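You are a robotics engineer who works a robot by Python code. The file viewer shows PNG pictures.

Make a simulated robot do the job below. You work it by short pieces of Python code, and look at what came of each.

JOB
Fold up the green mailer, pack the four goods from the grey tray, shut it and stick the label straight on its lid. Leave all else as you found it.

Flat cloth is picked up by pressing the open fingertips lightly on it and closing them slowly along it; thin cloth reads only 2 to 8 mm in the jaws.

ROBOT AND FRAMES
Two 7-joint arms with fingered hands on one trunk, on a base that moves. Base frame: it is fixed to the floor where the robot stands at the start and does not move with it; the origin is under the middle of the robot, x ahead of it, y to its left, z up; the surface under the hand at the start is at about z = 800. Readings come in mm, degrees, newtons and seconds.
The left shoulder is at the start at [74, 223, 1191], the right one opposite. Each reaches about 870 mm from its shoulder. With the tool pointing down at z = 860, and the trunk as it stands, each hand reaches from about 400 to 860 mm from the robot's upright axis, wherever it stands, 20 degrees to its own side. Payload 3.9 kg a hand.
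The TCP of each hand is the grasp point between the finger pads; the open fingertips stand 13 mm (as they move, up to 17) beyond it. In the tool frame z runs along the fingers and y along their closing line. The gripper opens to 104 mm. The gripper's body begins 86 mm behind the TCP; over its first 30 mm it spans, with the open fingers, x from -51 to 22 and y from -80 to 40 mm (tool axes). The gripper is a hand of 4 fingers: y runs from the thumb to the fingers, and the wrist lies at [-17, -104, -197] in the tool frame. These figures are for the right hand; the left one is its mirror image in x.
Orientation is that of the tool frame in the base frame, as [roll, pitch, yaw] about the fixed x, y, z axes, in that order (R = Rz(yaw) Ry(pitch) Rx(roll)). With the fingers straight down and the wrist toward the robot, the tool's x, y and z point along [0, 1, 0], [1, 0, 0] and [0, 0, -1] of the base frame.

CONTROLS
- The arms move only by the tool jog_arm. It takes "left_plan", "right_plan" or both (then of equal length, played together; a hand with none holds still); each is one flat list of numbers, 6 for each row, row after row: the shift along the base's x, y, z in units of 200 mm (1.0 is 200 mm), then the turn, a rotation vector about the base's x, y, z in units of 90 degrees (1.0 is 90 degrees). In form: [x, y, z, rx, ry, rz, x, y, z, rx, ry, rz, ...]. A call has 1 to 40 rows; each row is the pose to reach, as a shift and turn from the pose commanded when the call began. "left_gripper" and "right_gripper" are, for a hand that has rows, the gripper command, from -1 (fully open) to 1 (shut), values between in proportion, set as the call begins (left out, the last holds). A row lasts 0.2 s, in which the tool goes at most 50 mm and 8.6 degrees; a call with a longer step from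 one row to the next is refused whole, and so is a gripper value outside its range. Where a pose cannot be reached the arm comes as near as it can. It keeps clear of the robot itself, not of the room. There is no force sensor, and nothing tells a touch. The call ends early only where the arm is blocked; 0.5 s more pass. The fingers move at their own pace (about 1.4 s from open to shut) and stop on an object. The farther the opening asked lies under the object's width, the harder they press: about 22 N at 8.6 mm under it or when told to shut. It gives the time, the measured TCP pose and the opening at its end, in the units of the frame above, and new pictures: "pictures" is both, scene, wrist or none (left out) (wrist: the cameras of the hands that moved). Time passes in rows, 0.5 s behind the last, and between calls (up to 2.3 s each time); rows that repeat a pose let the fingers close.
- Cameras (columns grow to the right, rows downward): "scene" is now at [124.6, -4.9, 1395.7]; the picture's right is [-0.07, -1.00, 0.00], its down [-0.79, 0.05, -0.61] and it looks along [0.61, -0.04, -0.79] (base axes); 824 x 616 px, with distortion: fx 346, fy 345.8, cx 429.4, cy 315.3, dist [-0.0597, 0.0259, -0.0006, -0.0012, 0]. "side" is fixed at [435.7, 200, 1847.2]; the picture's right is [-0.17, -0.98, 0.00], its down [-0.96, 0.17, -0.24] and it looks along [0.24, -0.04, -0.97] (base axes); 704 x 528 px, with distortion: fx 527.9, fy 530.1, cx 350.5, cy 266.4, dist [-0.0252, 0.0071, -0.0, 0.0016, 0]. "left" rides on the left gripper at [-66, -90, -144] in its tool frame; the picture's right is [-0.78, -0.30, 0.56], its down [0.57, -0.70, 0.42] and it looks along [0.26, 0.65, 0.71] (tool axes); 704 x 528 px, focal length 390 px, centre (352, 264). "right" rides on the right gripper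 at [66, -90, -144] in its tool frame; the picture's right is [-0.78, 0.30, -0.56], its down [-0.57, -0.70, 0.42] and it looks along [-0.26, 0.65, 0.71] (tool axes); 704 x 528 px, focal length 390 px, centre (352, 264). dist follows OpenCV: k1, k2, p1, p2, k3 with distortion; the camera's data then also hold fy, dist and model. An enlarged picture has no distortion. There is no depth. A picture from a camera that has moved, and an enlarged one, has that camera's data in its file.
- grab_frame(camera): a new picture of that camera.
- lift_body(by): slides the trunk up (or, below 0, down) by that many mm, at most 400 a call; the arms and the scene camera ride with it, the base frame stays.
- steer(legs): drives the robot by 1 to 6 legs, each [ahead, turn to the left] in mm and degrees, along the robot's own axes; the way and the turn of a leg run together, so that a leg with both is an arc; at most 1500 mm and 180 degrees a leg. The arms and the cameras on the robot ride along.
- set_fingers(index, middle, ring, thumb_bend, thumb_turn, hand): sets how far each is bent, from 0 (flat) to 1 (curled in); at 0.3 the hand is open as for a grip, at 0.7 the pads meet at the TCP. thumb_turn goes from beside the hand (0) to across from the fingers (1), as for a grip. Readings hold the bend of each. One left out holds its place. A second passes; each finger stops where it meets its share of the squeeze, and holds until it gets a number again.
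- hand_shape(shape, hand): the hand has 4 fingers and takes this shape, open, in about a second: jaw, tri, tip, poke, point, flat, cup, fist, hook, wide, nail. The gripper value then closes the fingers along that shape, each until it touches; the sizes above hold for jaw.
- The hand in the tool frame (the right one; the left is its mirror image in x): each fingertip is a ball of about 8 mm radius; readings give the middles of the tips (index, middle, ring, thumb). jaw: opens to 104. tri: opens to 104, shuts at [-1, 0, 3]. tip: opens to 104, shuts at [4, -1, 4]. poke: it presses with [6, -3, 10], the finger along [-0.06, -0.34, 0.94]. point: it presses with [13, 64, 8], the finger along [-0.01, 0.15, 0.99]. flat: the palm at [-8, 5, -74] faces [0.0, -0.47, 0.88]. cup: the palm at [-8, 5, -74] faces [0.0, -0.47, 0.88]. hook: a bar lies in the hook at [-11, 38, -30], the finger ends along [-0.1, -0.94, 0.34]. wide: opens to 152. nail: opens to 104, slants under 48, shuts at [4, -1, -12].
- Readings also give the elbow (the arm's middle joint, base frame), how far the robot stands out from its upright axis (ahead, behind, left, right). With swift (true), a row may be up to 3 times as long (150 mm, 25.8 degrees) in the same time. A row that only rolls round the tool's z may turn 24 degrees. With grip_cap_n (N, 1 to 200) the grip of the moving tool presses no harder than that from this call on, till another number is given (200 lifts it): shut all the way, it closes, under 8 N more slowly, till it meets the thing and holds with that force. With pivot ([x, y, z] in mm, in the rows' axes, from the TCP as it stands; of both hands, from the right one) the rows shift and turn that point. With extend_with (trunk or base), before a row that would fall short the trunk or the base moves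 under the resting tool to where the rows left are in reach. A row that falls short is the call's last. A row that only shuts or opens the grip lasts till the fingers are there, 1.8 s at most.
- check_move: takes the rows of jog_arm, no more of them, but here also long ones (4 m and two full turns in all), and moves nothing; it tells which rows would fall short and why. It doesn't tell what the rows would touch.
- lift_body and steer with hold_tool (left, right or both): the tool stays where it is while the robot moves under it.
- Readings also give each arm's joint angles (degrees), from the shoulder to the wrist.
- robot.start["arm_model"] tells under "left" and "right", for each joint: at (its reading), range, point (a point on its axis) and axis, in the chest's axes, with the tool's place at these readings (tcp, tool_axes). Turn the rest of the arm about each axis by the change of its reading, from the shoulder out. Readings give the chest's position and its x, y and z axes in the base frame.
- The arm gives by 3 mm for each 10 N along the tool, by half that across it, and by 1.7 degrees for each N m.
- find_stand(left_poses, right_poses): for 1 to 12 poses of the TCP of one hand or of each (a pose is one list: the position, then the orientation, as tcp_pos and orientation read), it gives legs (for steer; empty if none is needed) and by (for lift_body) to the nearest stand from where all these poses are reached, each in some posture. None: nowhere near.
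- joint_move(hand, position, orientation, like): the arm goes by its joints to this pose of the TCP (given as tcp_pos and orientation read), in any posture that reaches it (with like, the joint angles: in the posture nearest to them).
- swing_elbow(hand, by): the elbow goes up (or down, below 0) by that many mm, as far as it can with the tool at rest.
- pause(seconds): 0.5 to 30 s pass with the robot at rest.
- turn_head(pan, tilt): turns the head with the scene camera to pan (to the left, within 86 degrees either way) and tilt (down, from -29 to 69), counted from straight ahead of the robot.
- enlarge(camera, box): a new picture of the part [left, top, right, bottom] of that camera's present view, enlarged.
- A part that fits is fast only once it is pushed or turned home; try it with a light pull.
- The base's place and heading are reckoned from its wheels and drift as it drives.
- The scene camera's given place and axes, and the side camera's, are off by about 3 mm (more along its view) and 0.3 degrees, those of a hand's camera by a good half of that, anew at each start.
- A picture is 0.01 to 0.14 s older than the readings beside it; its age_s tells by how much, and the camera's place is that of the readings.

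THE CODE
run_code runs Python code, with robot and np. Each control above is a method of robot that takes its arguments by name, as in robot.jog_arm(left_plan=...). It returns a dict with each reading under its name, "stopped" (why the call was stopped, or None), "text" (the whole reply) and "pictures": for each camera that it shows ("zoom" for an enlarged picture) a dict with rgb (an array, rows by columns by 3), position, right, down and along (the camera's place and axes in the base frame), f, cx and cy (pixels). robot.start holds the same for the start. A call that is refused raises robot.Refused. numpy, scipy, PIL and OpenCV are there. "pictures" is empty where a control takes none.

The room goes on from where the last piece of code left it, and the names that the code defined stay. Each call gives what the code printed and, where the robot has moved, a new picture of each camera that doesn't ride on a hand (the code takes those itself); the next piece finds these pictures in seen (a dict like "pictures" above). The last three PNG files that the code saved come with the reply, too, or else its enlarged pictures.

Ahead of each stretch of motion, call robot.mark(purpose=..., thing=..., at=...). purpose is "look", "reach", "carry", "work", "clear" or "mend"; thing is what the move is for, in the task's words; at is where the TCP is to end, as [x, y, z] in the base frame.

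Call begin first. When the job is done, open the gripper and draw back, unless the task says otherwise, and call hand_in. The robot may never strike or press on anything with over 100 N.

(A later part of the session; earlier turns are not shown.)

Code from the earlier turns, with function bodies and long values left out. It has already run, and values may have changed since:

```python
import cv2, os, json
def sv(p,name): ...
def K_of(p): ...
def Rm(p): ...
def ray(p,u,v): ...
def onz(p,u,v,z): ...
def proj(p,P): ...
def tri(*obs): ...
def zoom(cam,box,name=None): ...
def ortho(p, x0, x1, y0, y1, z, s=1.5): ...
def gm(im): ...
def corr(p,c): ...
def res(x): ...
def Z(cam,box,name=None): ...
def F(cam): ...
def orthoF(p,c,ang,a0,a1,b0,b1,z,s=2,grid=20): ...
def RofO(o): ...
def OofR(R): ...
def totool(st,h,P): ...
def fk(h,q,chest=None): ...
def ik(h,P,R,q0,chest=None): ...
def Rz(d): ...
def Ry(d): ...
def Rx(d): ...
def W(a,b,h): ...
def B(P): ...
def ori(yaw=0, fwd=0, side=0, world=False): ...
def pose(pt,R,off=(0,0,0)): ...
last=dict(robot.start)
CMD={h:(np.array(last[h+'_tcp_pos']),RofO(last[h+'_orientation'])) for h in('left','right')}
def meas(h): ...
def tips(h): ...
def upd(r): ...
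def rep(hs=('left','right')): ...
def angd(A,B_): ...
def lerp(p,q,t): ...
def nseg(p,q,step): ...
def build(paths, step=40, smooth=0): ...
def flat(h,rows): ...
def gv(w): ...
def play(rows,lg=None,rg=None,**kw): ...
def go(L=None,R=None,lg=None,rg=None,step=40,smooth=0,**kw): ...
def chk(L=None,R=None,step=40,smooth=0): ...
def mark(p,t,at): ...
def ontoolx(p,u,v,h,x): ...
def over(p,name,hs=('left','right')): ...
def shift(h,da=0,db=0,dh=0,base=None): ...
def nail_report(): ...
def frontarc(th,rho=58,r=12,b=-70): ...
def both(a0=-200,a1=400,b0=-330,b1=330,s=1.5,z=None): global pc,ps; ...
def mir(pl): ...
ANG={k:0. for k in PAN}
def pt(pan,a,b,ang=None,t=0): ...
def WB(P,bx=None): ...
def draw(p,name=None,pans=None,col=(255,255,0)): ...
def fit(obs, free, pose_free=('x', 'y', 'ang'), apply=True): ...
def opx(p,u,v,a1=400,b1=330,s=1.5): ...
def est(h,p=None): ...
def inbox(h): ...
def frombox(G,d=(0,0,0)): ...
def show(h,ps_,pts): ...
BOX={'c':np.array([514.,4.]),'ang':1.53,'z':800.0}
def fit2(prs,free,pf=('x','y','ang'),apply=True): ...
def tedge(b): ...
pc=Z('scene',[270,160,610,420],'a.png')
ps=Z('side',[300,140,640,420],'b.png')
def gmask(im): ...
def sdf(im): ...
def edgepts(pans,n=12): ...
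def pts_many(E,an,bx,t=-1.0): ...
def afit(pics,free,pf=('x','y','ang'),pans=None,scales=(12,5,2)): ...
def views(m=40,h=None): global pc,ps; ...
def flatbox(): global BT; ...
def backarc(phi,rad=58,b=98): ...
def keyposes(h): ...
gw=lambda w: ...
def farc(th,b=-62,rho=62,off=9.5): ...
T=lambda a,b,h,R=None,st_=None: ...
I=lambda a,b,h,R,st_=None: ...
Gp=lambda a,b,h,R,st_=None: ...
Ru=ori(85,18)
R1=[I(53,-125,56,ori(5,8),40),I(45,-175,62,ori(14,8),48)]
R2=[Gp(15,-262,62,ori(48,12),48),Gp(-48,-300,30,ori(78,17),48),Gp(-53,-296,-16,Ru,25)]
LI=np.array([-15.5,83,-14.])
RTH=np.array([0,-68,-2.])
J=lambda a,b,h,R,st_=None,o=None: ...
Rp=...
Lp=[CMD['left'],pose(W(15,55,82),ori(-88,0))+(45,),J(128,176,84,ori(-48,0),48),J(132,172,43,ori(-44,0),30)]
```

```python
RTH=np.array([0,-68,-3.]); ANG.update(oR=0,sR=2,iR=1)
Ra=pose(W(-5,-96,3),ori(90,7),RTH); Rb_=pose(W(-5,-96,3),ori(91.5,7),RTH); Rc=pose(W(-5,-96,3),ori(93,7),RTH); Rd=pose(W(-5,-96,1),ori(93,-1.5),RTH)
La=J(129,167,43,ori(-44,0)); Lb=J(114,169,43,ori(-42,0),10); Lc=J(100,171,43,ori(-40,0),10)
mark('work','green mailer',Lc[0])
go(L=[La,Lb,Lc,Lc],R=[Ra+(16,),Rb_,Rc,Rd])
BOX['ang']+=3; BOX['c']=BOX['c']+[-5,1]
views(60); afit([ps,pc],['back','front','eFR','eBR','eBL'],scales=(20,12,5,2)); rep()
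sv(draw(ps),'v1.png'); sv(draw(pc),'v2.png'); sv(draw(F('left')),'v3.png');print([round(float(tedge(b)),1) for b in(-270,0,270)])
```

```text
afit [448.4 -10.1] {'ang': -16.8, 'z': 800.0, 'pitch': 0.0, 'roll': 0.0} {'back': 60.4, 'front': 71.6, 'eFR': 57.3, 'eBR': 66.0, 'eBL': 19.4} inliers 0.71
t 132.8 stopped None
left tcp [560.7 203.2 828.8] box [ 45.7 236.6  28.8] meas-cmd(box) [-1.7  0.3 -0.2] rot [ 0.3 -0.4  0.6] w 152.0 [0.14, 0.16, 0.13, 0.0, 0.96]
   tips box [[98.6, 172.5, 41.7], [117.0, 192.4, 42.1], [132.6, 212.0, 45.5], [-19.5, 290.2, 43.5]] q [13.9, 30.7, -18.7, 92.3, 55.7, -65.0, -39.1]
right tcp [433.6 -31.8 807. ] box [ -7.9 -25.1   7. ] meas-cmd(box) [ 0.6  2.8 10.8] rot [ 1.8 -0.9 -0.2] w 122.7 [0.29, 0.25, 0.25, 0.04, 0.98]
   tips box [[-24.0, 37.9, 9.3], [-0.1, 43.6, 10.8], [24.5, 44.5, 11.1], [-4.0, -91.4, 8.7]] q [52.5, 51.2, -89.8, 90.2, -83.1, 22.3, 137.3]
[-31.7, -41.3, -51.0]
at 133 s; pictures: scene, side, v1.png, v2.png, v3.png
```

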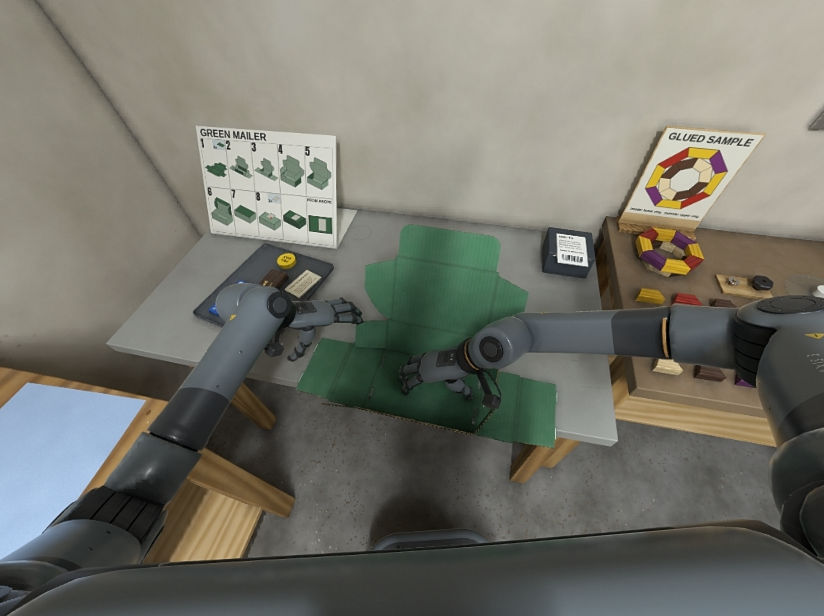

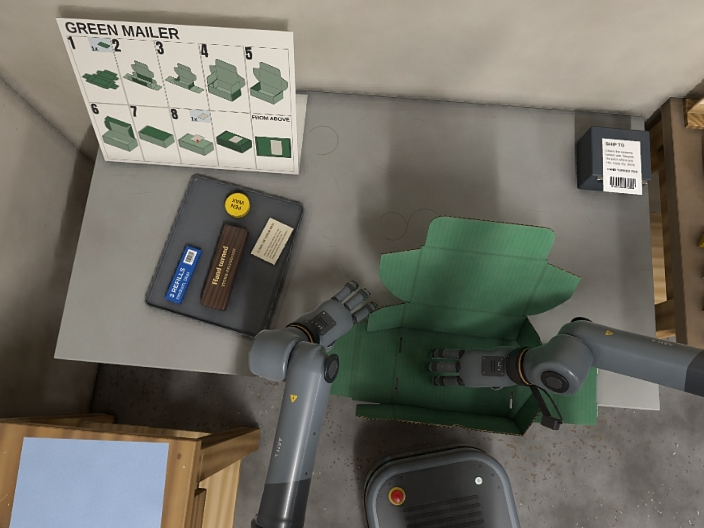

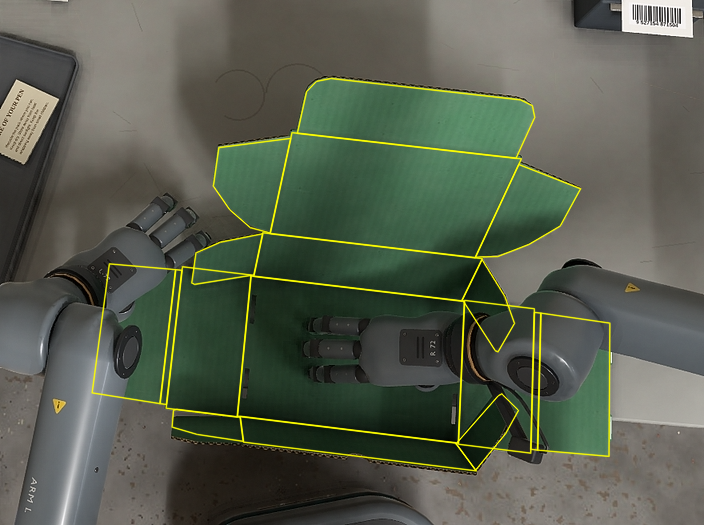

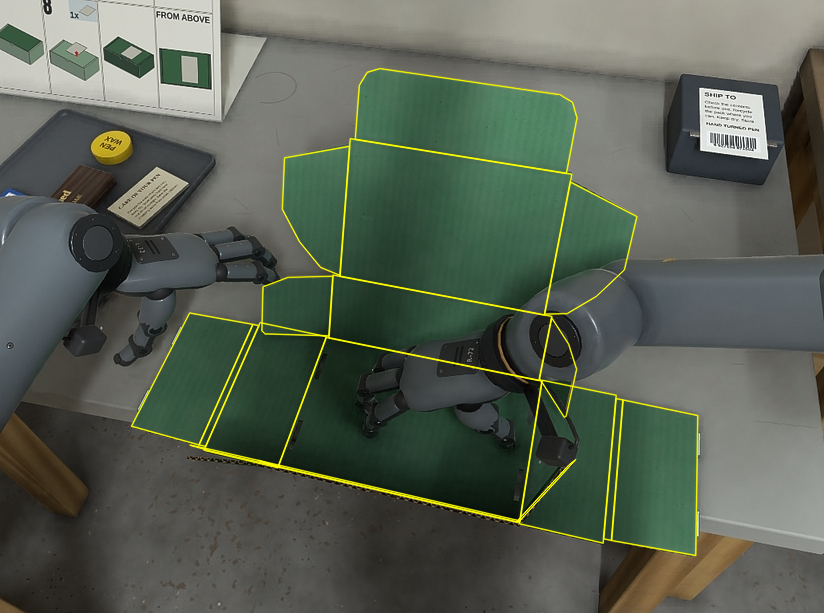

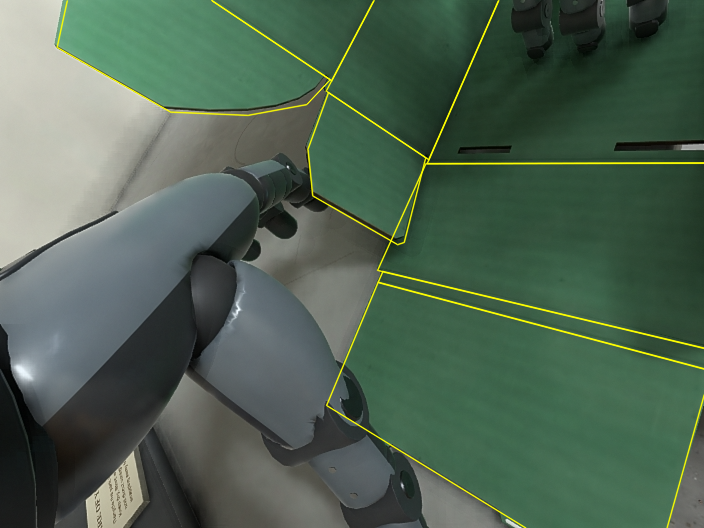

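```python
LI2=np.array([-11.5,53,3.5])
La=[J(72,164,48,ori(-25,0),30),J(49,143,54,ori(-6,0),30)]
Lb=[J(50,140,55,ori(-5,4),12,LI2),J(55,116,55,ori(-2,7),26,LI2),J(62,91,55,ori(2,8),26,LI2)]
chk(L=La+Lb)
mark('work','green mailer left ears',Lb[-1][0])
go(L=La); p=F('left'); print(B(tips('left')).round(0))
ANG.update(eBL=74,back=62); sv(draw(p),'v0.png')
go(L=Lb,lg=gw(90))
ANG.update(eBL=128,eFL=122,back=52)
views(60); afit([ps,pc],['back','front','eFR','eBR']); rep()
sv(draw(ps),'v1.png'); sv(draw(F('left')),'v3.png');print([round(float(tedge(b)),1) for b in(-270,0,270)])
```

```text
12 rows: every row is in reach
left fingertips at the last pose, as now bent (base frame): [[558.0, 51.0, 877.0], [565.0, 76.0, 877.0], [571.0, 102.0, 881.0], [402.0, 106.0, 854.0]]
[[  48.  147.   57.]
 [  51.  173.   56.]
 [  53.  198.   59.]
 [-117.  178.   57.]]
afit [449.8 -19.1] {'ang': -15.9, 'z': 800.0, 'pitch': 0.0, 'roll': 0.0} {'back': 63.1, 'front': 69.8, 'eFR': 61.7, 'eBR': 69.4} inliers 0.57
t 137.0 stopped None
left tcp [482.2  92.4 853.4] box [  0.6 116.1  53.4] meas-cmd(box) [-5.9  7.3  2.3] rot [-0.   0.2 -0.7] w 103.4 [0.37, 0.36, 0.36, 0.2, 1.0]
   tips box [[50.1, 105.3, 55.0], [52.6, 127.3, 56.7], [53.3, 149.1, 61.1], [-60.8, 127.5, 46.9]] q [-8.3, 14.5, -33.4, 113.3, -7.8, -56.3, 22.3]
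right tcp [434.5 -30.4 808.8] box [-11.6 -15.1   8.8] meas-cmd(box) [ 1.1  4.3 12.6] rot [ 2.1 -1.5 -0.3] w 120.8 [0.29, 0.28, 0.25, 0.06, 0.98]
   tips box [[-26.6, 47.6, 11.0], [-2.8, 50.2, 11.7], [22.1, 53.9, 13.7], [-9.0, -81.4, 10.1]] q [51.9, 51.6, -89.3, 90.3, -82.6, 21.6, 136.3]
[-39.7, -44.9, -50.1]
at 137 s; pictures: scene, side, v0.png, v1.png, v3.png
```

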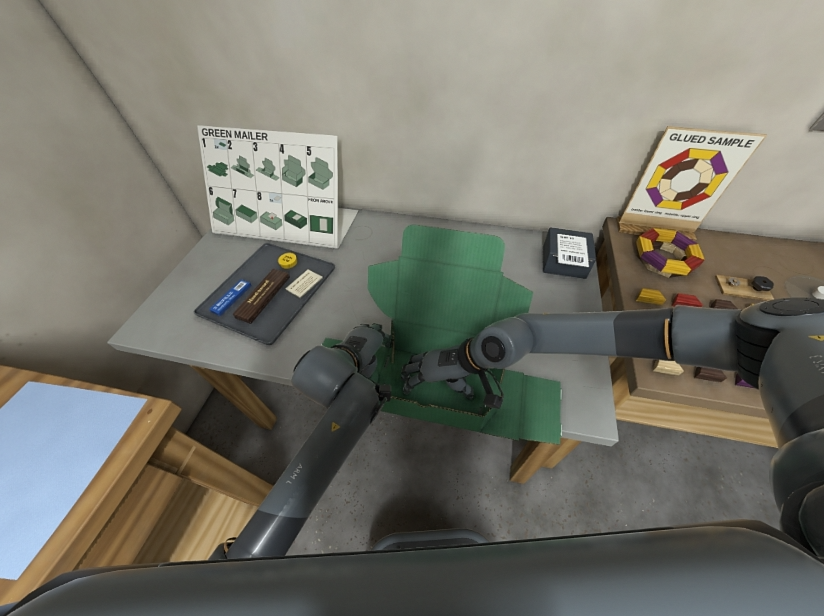

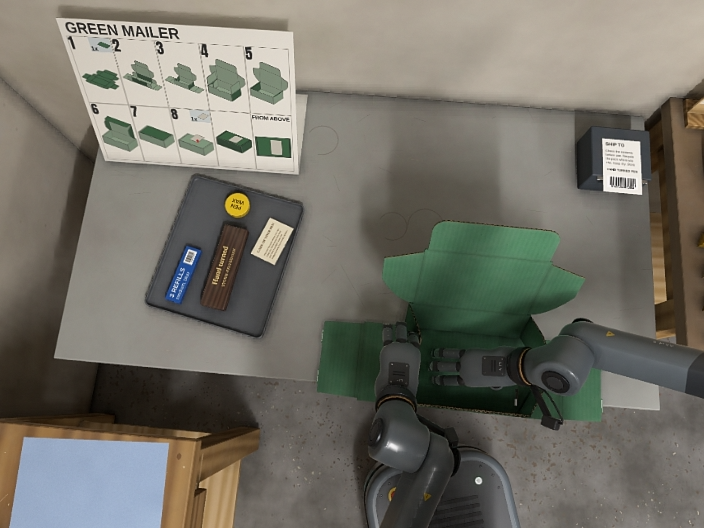

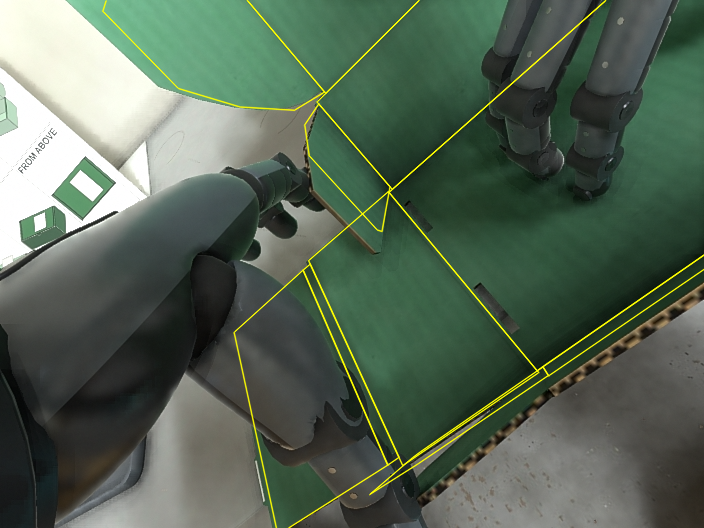

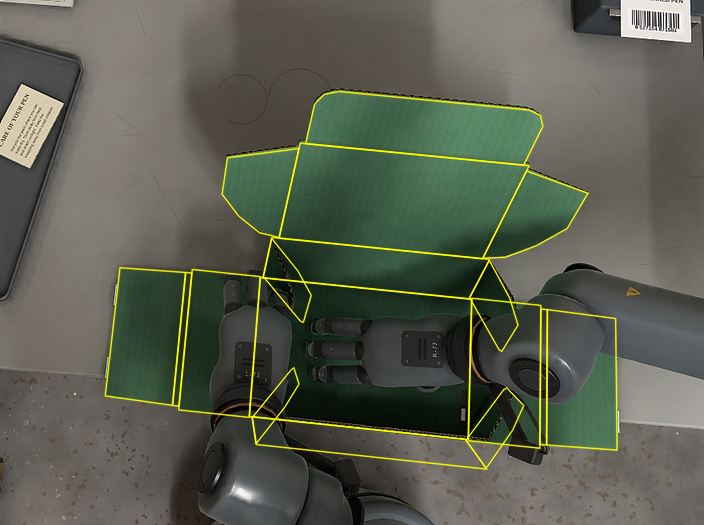

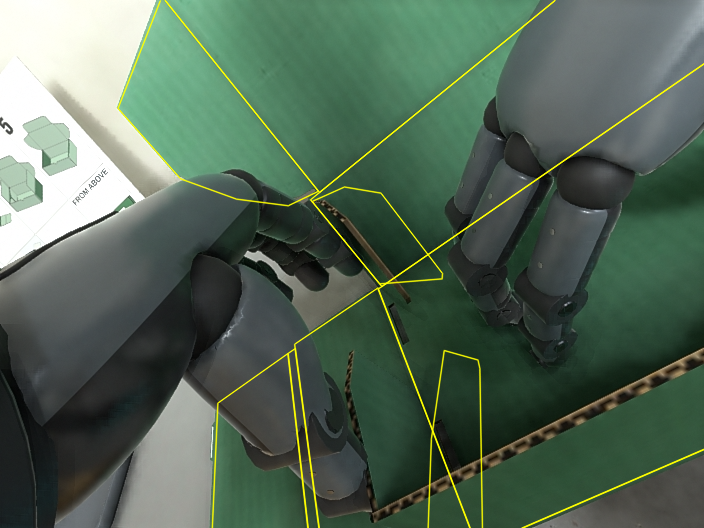

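```python
pl=F('left'); 
ANG.update(front=97,eFL=62,eBL=108)
im=draw(pl); sv(cv2.resize(im,None,fx=1.5,fy=1.5),'v3.png')
z=Z('side',[370,310,560,440]); sv(draw(z),'v1.png'); 
z2=Z('scene',[340,300,540,450]); sv(draw(z2),'v2.png')
```

```text
at 137 s; pictures: v3.png, v1.png, v2.png
```

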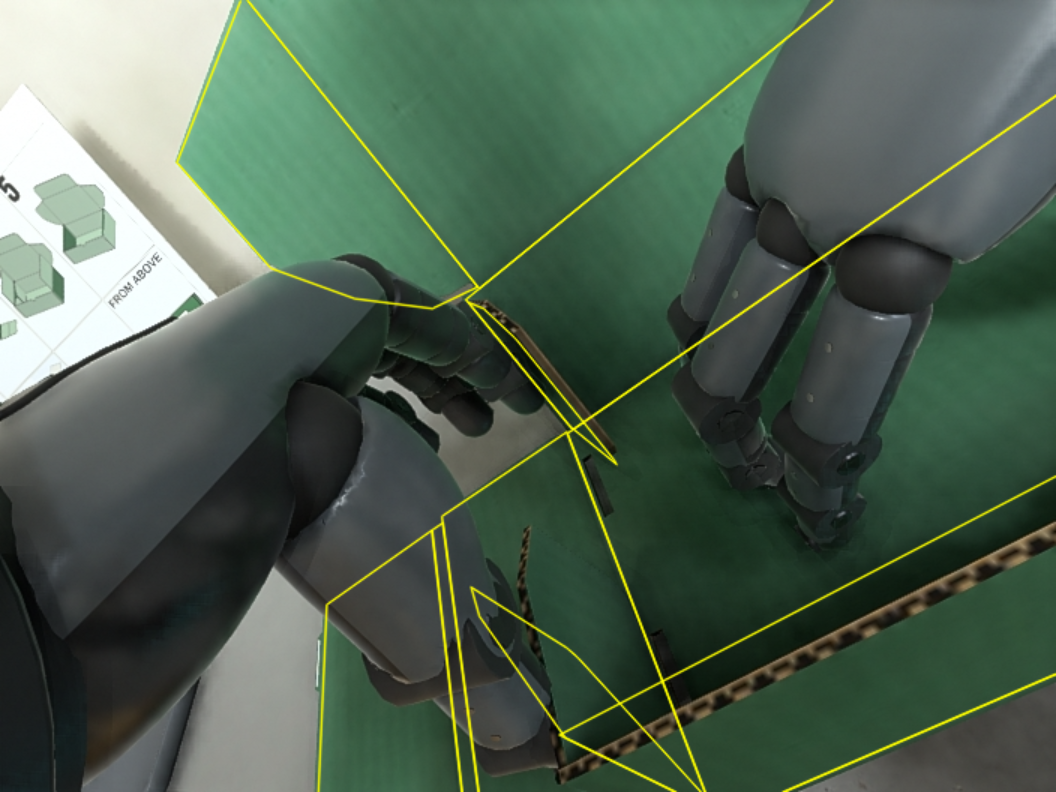

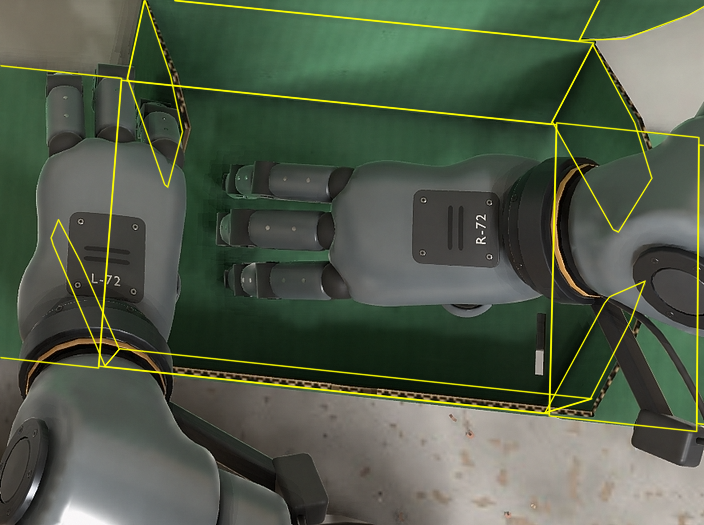

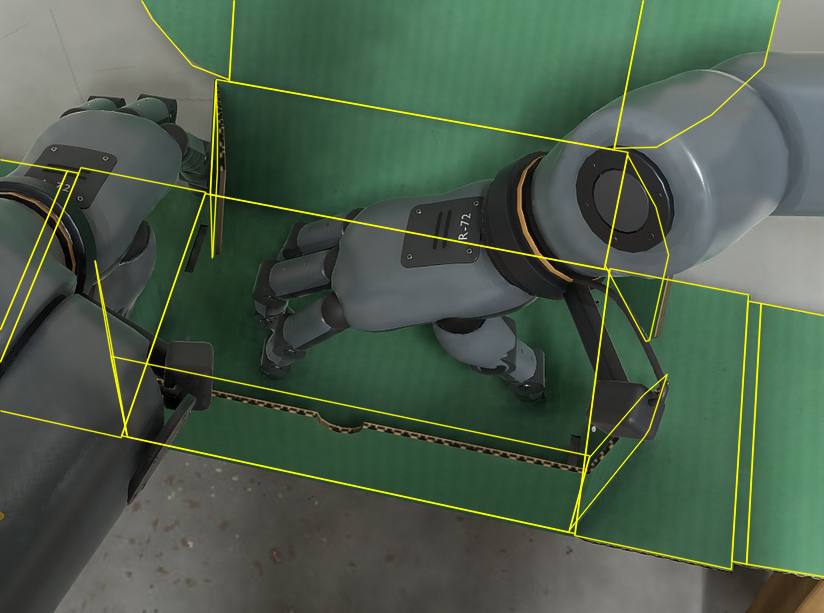

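```python
Lb=[J(62,134,55,ori(1,8),30,LI2),J(63,133,55,ori(1,8),30,LI2),J(62,112,55,ori(2,8),22,LI2),J(63,89,55,ori(3,8),22,LI2)]
mark('mend','green mailer left ears',Lb[-1][0])
go(L=Lb[:1]); print(B(tips('left')).round(0))
go(L=Lb[2:])
ANG.update(eBL=128,eFL=122,back=55,front=74)
views(60); afit([ps,pc],['back','front','eFR','eBR']); rep()
sv(draw(ps),'v1.png'); sv(draw(F('left')),'v3.png');print([round(float(tedge(b)),1) for b in(-270,0,270)])
```

```text
[[ 61. 136.  54.]
 [ 61. 158.  55.]
 [ 62. 179.  60.]
 [-39. 145.  41.]]
afit [449.8 -19.3] {'ang': -15.9, 'z': 800.0, 'pitch': 0.0, 'roll': 0.0} {'back': 54.5, 'front': 76.6, 'eFR': 60.0, 'eBR': 69.4} inliers 0.65
t 139.8 stopped None
left tcp [485.1  72.  851.7] box [ 8.9 97.5 51.7] meas-cmd(box) [-0.5 -0.4  0.6] rot [ 0.2 -0.6  0.5] w 90.2 [0.37, 0.36, 0.36, 0.34, 0.99]
   tips box [[59.6, 90.0, 54.8], [59.8, 111.6, 54.6], [59.7, 133.2, 60.3], [-41.8, 95.3, 39.7]] q [-8.0, 12.3, -36.1, 111.1, -14.5, -56.2, 28.3]
right tcp [435.4 -32.7 807.7] box [-10.1 -16.8   7.7] meas-cmd(box) [ 2.6  2.4 11.5] rot [ 2.  -1.2 -0.2] w 121.1 [0.29, 0.27, 0.25, 0.09, 0.97]
   tips box [[-25.3, 46.4, 9.5], [-1.5, 48.4, 10.3], [23.4, 52.3, 12.3], [-8.4, -82.1, 8.4]] q [52.4, 51.4, -89.6, 90.3, -83.1, 22.0, 137.0]
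[-39.5, -44.9, -50.3]
at 140 s; pictures: scene, side, v1.png, v3.png
```

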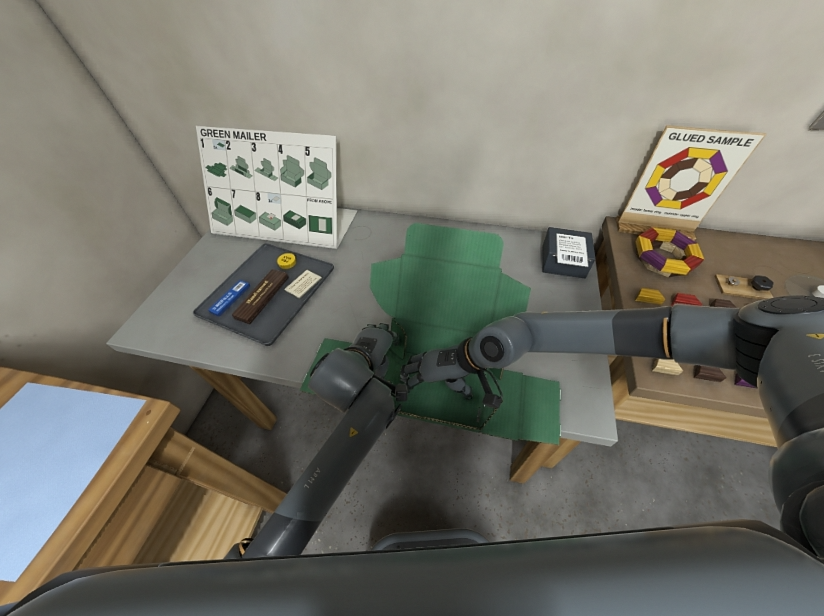

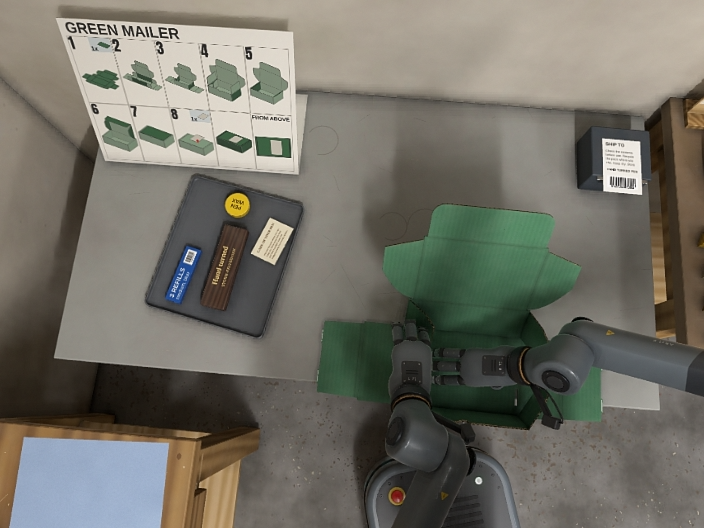

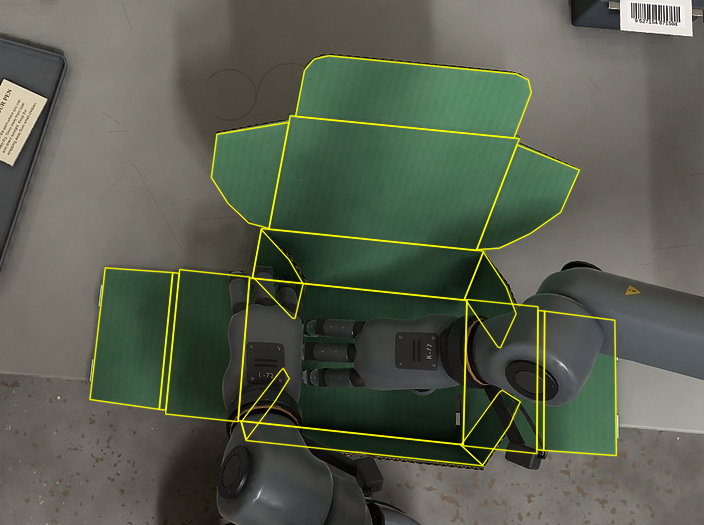

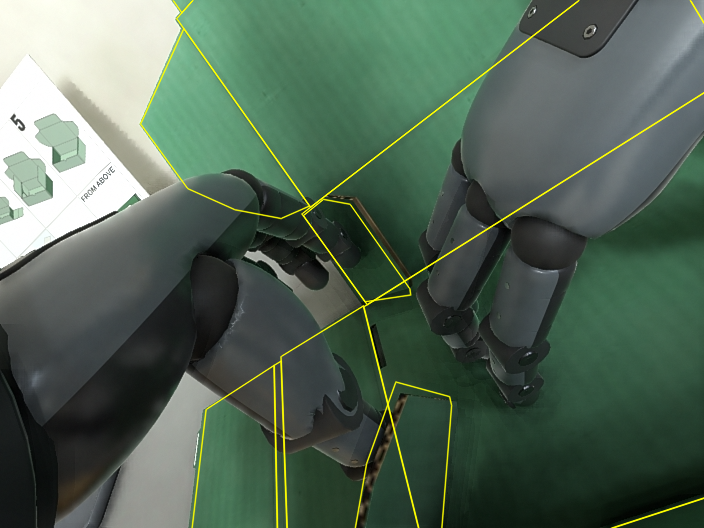

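```python
s=Z('side',[120,400,290,528]); c=Z('scene',[60,370,300,550])
sv(s['rgb'],'v1.png'); sv(c['rgb'],'v2.png')
LG=np.array([36.9,84.2,-15.7])
def wpt(ps_,rho=68,off=9.5):
    t=np.radians(ps_); return 117+rho*np.cos(t)+off*np.sin(t),-1.5+rho*np.sin(t)-off*np.cos(t)
L1=[J(58,125,56,ori(0,8),36,LI2),J(50,178,62,ori(-6,8),45,LI2)]
L2=[J(-20,240,62,ori(-30,16),48,LG),J(-100,225,20,ori(-50,28),48,LG),J(-92,200,-30,ori(-55,35),40,LG),J(-62,186,-34,ori(-55,35),20,LG)]
for p in L2: print('thumb',(p[0]+p[1]@[0,-84,-14]).round(0),'wrist',(p[0]+p[1]@[17,-104,-197]).round(0),'cam',(p[0]+p[1]@[-66,-90,-144]).round(0))
chk(L=L1+L2)
```

```text
thumb [358. 307. 814.] wrist [322. 369. 984.] cam [281. 291. 937.]
thumb [321. 344. 740.] wrist [295. 446. 892.] cam [234. 378. 852.]
thumb [337. 316. 672.] wrist [313. 436. 811.] cam [248. 369. 775.]
thumb [362. 294. 668.] wrist [338. 414. 807.] cam [273. 347. 771.]
15 rows: every row is in reach
left fingertips at the last pose, as now bent (base frame): [[390.0, 178.0, 732.0], [411.0, 184.0, 732.0], [432.0, 193.0, 736.0], [372.0, 262.0, 673.0]]
at 140 s; pictures: scene, side, v1.png, v2.png
```

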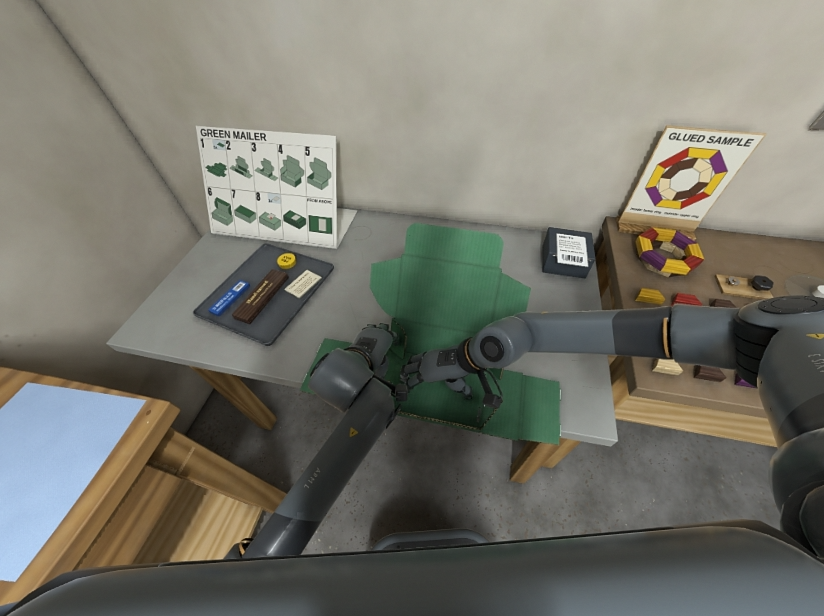

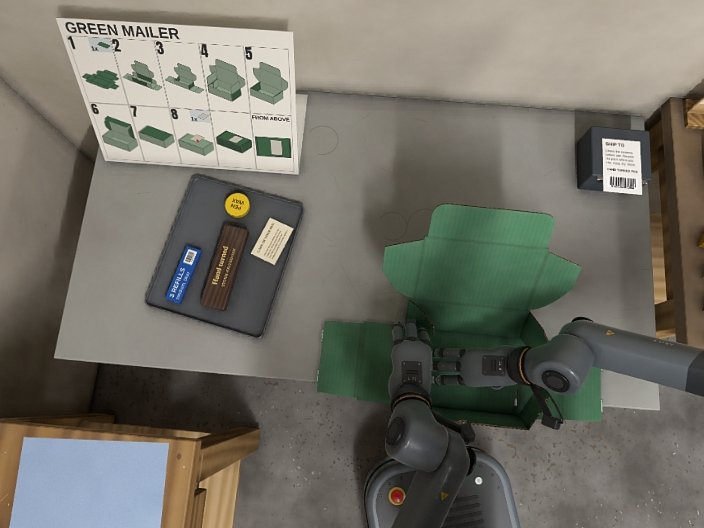

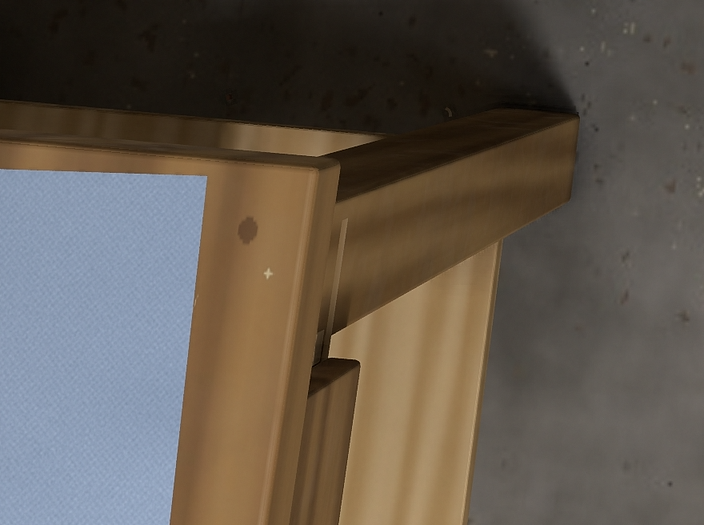

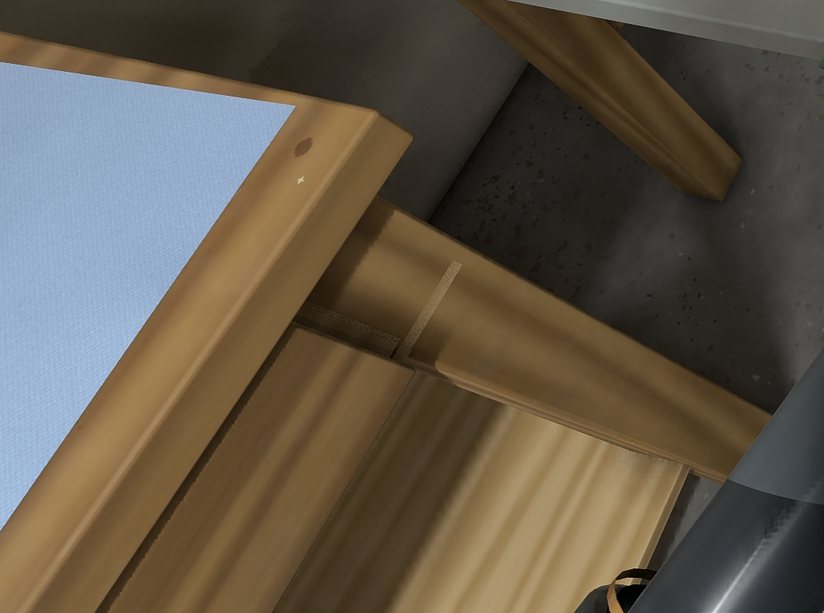

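```python
print(tri((s,207,176),(c,294,106)), tri((s,322,166),(c,376,112)), tri((s,268,273),(c,301,180)))
Pc=tri((s,322,166),(c,376,112))[0]; print(onz(s,277,520,Pc[2]))
q=np.array(last['left_joint angles']); ch=[0,0,last['chest position'][2]]
for p in build({'left':L1+L2})['left']:
    q,e,er=ik('left',p[0],p[1],q,ch); _,_,pts_=fk('left',q,ch)
print(q.round(0),pts_.round(0))
```

```text
(array([414.3, 527.4, 878.9]), [0.1, 0.1]) (array([408.9, 479.2, 877.5]), [1.0, 1.0]) (array([370.4, 505.5, 877.6]), [0.4, 0.4])
[272.43870976 511.67267719 877.5       ]
[  -5.   35.  -14.   72.  118.  -66. -113.] [[  70.  154. 1280.]
 [  68.  223. 1280.]
 [  61.  273. 1210.]
 [  74.  383. 1038.]
 [ 160.  402.  966.]
 [ 338.  414.  806.]
 [ 355.  365.  789.]]
at 140 s; pictures: none, as the robot has not moved
```

```python
L1=[J(58,125,56,ori(0,8),36,LI2),J(42,180,62,ori(-5,8),48,LI2)]
L2=[J(-30,215,60,ori(-18,14),48,LG),J(-98,205,22,ori(-32,22),48,LG),J(-94,195,-32,ori(-40,28),40,LG),J(-62,181,-35,ori(-40,28),20,LG)]
for p in L2: print('thumb',B(p[0]+p[1]@[0,-84,-14]).round(0),'index',B(p[0]+p[1]@LI).round(0),'wrist',(p[0]+p[1]@[17,-104,-197]).round(0))
chk(L=L1+L2)
mark('reach','green mailer left side wall',L2[-1][0])
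go(L=L1); go(L=L2,lg=-1,smooth=1)
ANG.update(eBL=66,eFL=58,back=53,front=72)
views(60); afit([ps,pc],['back','front','eFR','eBR','eFL','eBL']); rep()
sv(draw(ps),'v1.png'); sv(draw(pc),'v2.png'); sv(draw(F('left')),'v3.png');print([round(float(tedge(b)),1) for b in(-270,0,180,270)])
```

```text
thumb [-196.  230.   18.] index [-47. 165.  58.] wrist [281. 306. 990.]
thumb [-249.  256.  -43.] index [-126.  161.   20.] wrist [235. 371. 920.]
thumb [-231.  262. -112.] index [-128.  155.  -34.] wrist [256. 391. 840.]
thumb [-199.  248. -115.] index [-96. 141. -37.] wrist [283. 369. 837.]
14 rows: every row is in reach
left fingertips at the last pose, as now bent (base frame): [[388.0, 163.0, 733.0], [407.0, 175.0, 733.0], [425.0, 189.0, 737.0], [345.0, 245.0, 685.0]]
afit [449.7 -19.2] {'ang': -15.9, 'z': 800.0, 'pitch': 0.0, 'roll': 0.0} {'back': 51.7, 'front': 72.6, 'eFR': 59.1, 'eBR': 69.3, 'eFL': 60.2, 'eBL': 68.7} inliers 0.78
t 144.2 stopped None
left tcp [369.8 209.5 713.2] box [-139.5  198.   -86.8] meas-cmd(box) [-2.7  2.3  1.6] rot [-0.1  0.   0.6] w 150.6 [0.14, 0.15, 0.12, 0.0, 0.96]
   tips box [[-97.4, 144.0, -35.5], [-79.9, 164.0, -36.0], [-64.5, 184.0, -32.6], [-201.7, 248.6, -114.2]] q [7.2, 63.0, -74.8, 90.4, 32.8, 30.2, 3.1]
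right tcp [435.3 -32.7 807.7] box [-10.1 -17.    7.7] meas-cmd(box) [ 2.5  2.3 11.5] rot [ 1.7 -1.1 -0.2] w 121.9 [0.29, 0.27, 0.25, 0.1, 0.98]
   tips box [[-25.0, 46.7, 9.6], [-1.1, 49.1, 10.4], [23.4, 52.2, 11.9], [-8.4, -82.0, 9.1]] q [52.6, 51.3, -89.7, 90.3, -83.2, 22.1, 137.2]
[-39.4, -44.8, -48.4, -50.2]
at 144 s; pictures: scene, side, v1.png, v2.png, v3.png
```

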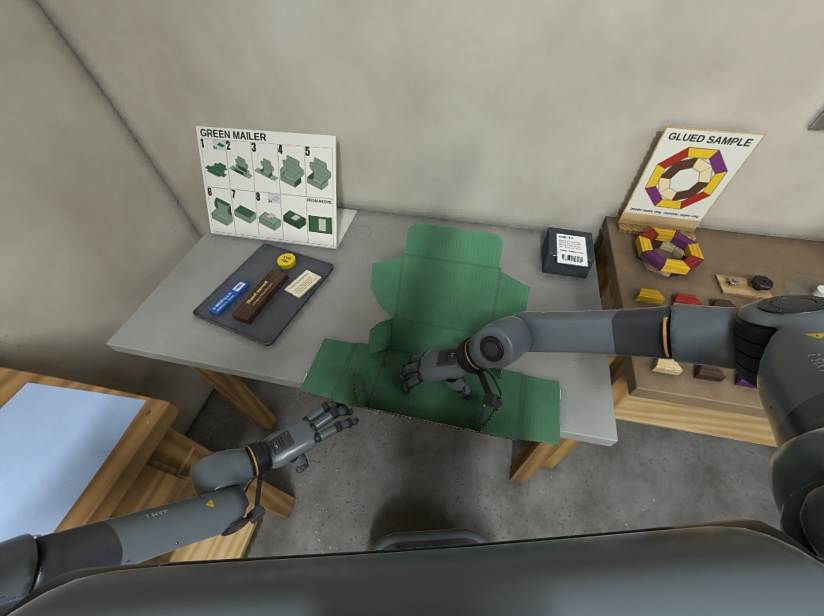

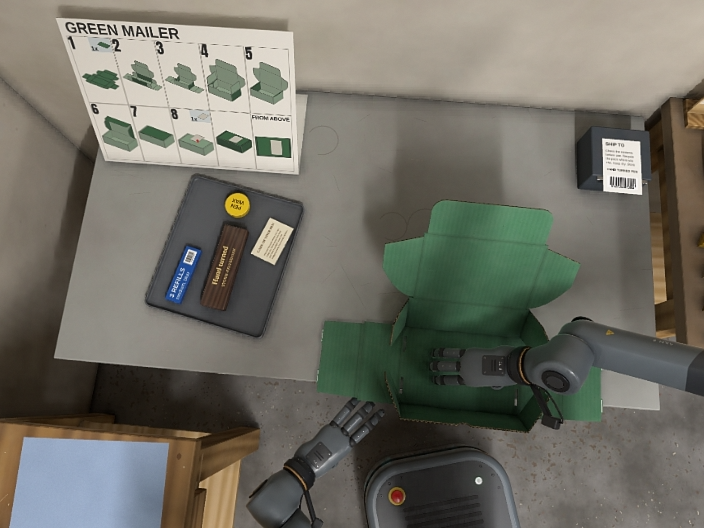

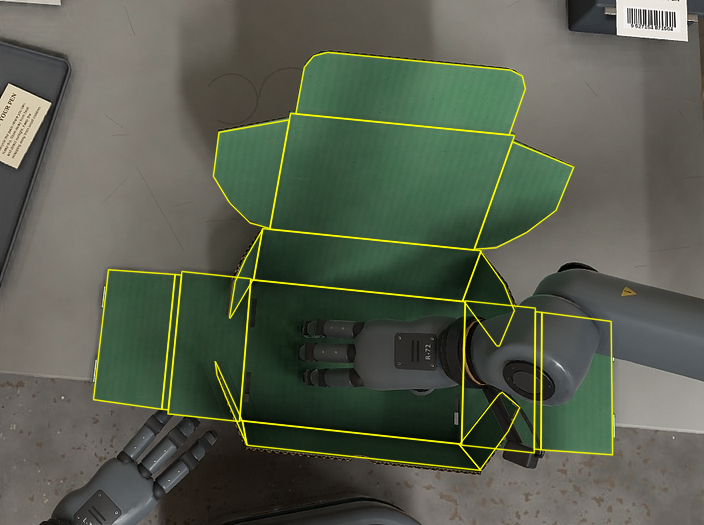

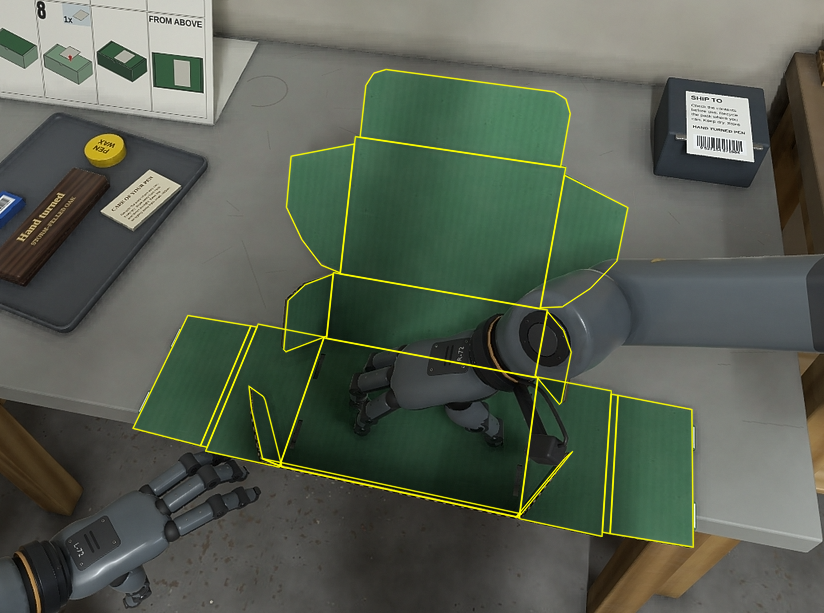

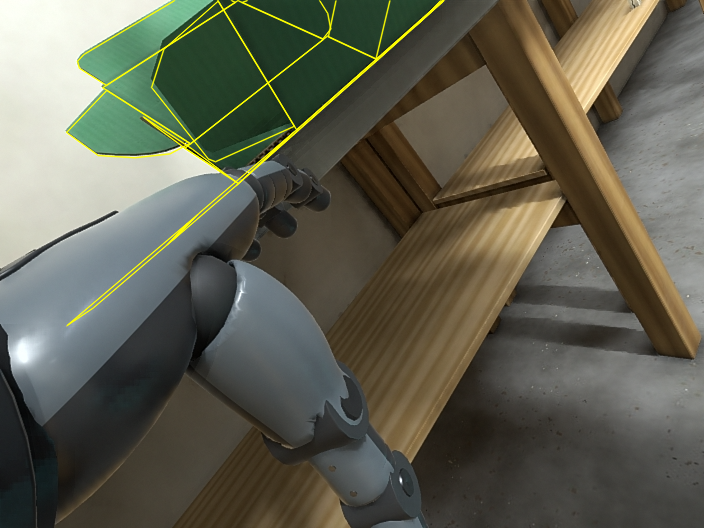

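```python
Lw=[J(-59,182,-5,ori(-47,28),28,LG),J(-57,178,27,ori(-60,25),28,LG),J(-40,164,49,ori(-74,20),28,LG),J(-14,141,62,ori(-86,15),28,LG),J(-10,117,66,ori(-88,15),22,LG)]
for p in Lw: print('thumb',B(p[0]+p[1]@[0,-84,-14]).round(0),'index',B(p[0]+p[1]@LI).round(0),'wrist',(p[0]+p[1]@[17,-104,-197]).round(0))
chk(L=Lw); print(last['left_elbow'])
mark('work','green mailer left side wall',Lw[-1][0])
go(L=Lw[:3])
ANG.update(oL=55,sL=3,iL=3,eFL=72,eBL=70)
views(60); afit([ps,pc],['back','front','eFL','eBL','oL','iL']); rep()
sv(draw(ps),'v1.png'); sv(draw(pc),'v2.png'); sv(draw(F('left')),'v3.png')
```

```text
thumb [-187.  265.  -85.] index [-98. 146.  -7.] wrist [311. 387. 867.]
thumb [-165.  291.  -46.] index [-103.  152.   25.] wrist [364. 403. 912.]
thumb [-119.  305.  -10.] index [-91. 150.  47.] wrist [436. 388. 955.]
thumb [-62. 300.  17.] index [-66. 138.  60.] wrist [503. 348. 988.]
thumb [-53. 278.  21.] index [-62. 116.  64.] wrist [508. 323. 992.]
10 rows: every row is in reach
left fingertips at the last pose, as now bent (base frame): [[422.0, 111.0, 865.0], [447.0, 103.0, 864.0], [472.0, 98.0, 867.0], [473.0, 264.0, 821.0]]
[107.5, 467.8, 1131.4]
afit [449.9 -19.1] {'ang': -15.9, 'z': 800.0, 'pitch': 0.0, 'roll': 0.0} {'back': 51.8, 'front': 68.1, 'eFL': 74.7, 'eBL': 70.2, 'oL': 62.8, 'iL': 0.3} inliers 0.73
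t 146.0 stopped None
left tcp [418.2 224.5 805.7] box [-97.4 225.6   5.7] meas-cmd(box) [-1.3  1.   0.3] rot [-0.   0.1  0.7] w 150.6 [0.14, 0.15, 0.12, 0.0, 0.96]
   tips box [[-90.6, 151.0, 47.1], [-65.5, 157.1, 47.8], [-40.5, 166.3, 49.6], [-121.7, 305.2, -10.1]] q [45.3, 70.7, -102.1, 83.8, -2.3, 47.4, 38.3]
right tcp [436.6 -32.1 807.5] box [ -9.2 -16.1   7.5] meas-cmd(box) [ 3.6  3.3 11.3] rot [ 2.  -1.1 -0.2] w 120.0 [0.28, 0.28, 0.25, 0.1, 0.97]
   tips box [[-24.1, 48.3, 9.0], [-0.7, 49.3, 10.8], [24.3, 53.0, 12.0], [-7.1, -82.0, 9.0]] q [52.4, 51.3, -89.6, 90.3, -83.0, 22.0, 136.9]
at 146 s; pictures: scene, side, v1.png, v2.png, v3.png
```

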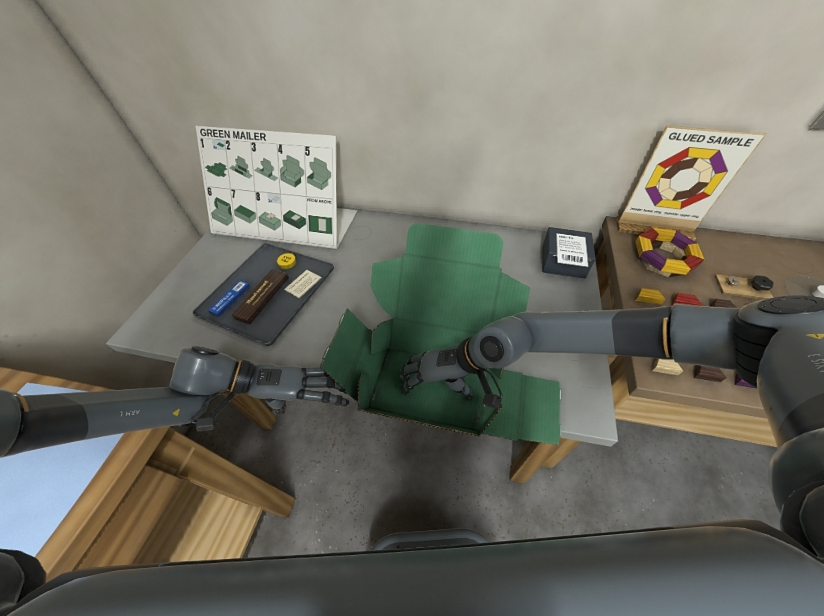

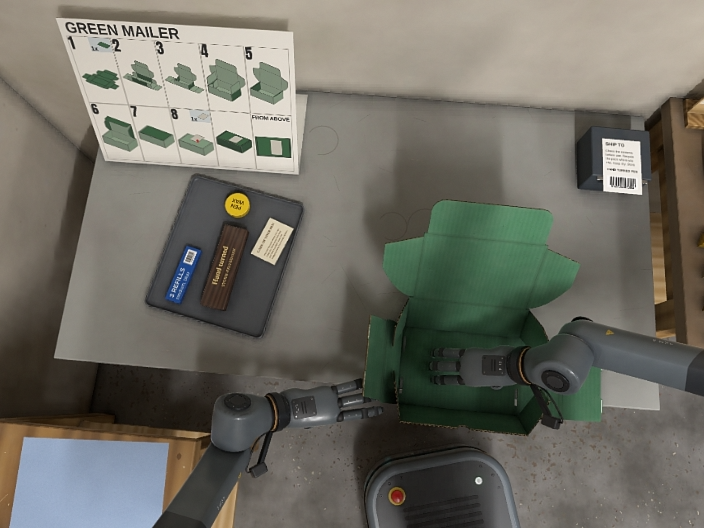

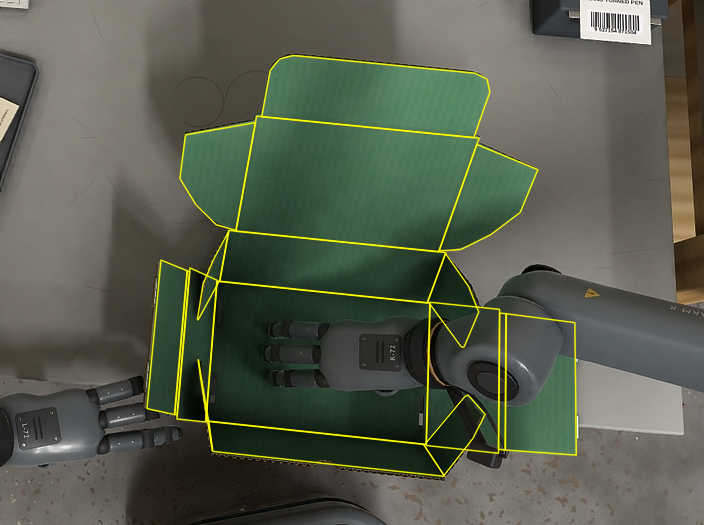

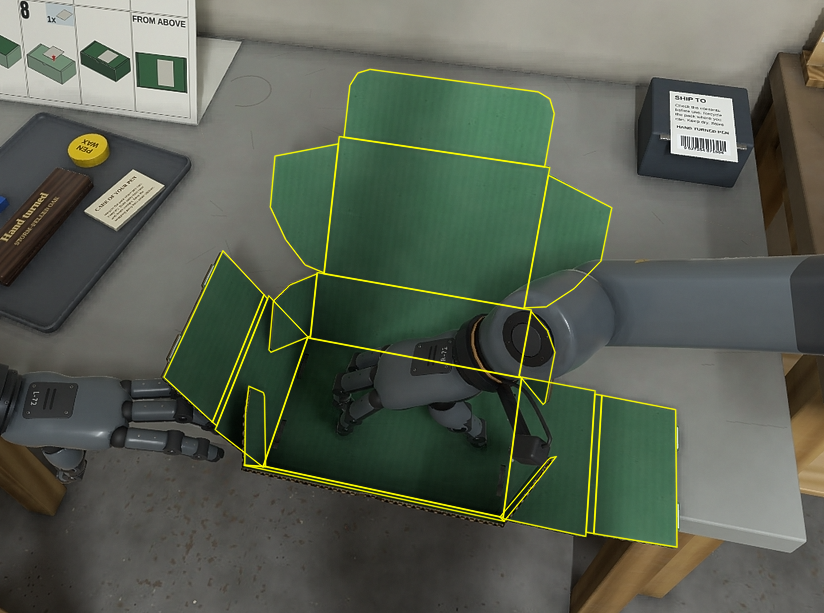

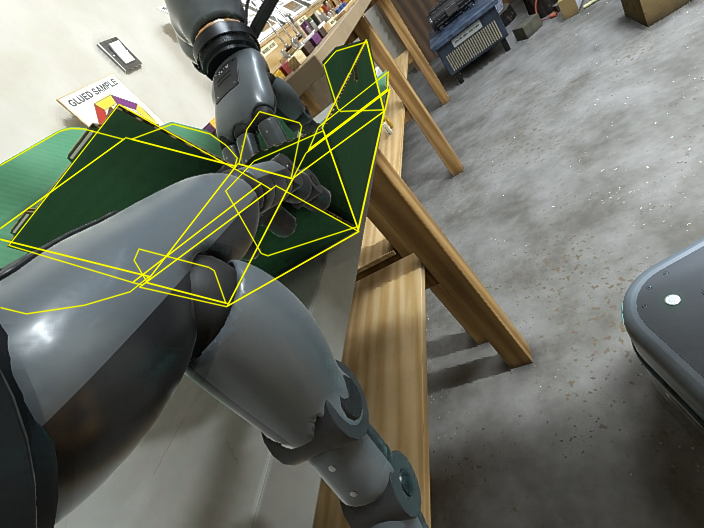

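```python
Lw=[J(-36,152,56,ori(-90,18),28,LG),J(-10,137,63,ori(-90,15),28,LG),J(-4,116,66,ori(-90,15),22,LG)]
go(L=Lw)
ANG.update(oL=100,sL=0,iL=0,eFL=105,eBL=105)
views(60); afit([ps,pc],['back','front','oL','iL']); rep()
sv(draw(ps),'v1.png'); sv(draw(pc),'v2.png'); sv(draw(F('right')),'v3.png')
```

```text
afit [449.9 -19.1] {'ang': -16.0, 'z': 800.0, 'pitch': 0.0, 'roll': 0.0} {'back': 51.8, 'front': 68.1, 'oL': 98.4, 'iL': 0.4} inliers 0.7
t 147.9 stopped None
left tcp [463.1 181.1 829.2] box [-42.4 196.1  29.2] meas-cmd(box) [-1.4  2.9  0.2] rot [-0.2 -0.   0.3] w 150.8 [0.15, 0.16, 0.12, 0.0, 0.96]
   tips box [[-57.0, 120.7, 63.5], [-31.5, 119.3, 63.6], [-4.7, 119.8, 66.9], [-43.2, 280.3, 20.4]] q [58.8, 59.6, -107.2, 73.3, -14.0, 56.1, 47.7]
right tcp [436.6 -32.2 807.7] box [ -9.2 -16.3   7.7] meas-cmd(box) [ 3.6  3.2 11.5] rot [ 1.8 -1.2 -0.2] w 120.1 [0.29, 0.27, 0.25, 0.13, 0.98]
   tips box [[-23.6, 45.9, 7.6], [-0.8, 49.2, 10.8], [24.2, 52.8, 12.0], [-6.8, -81.7, 9.1]] q [52.6, 51.3, -89.7, 90.3, -83.2, 22.1, 137.3]
at 151 s; pictures: scene, side, v1.png, v2.png, v3.png
```

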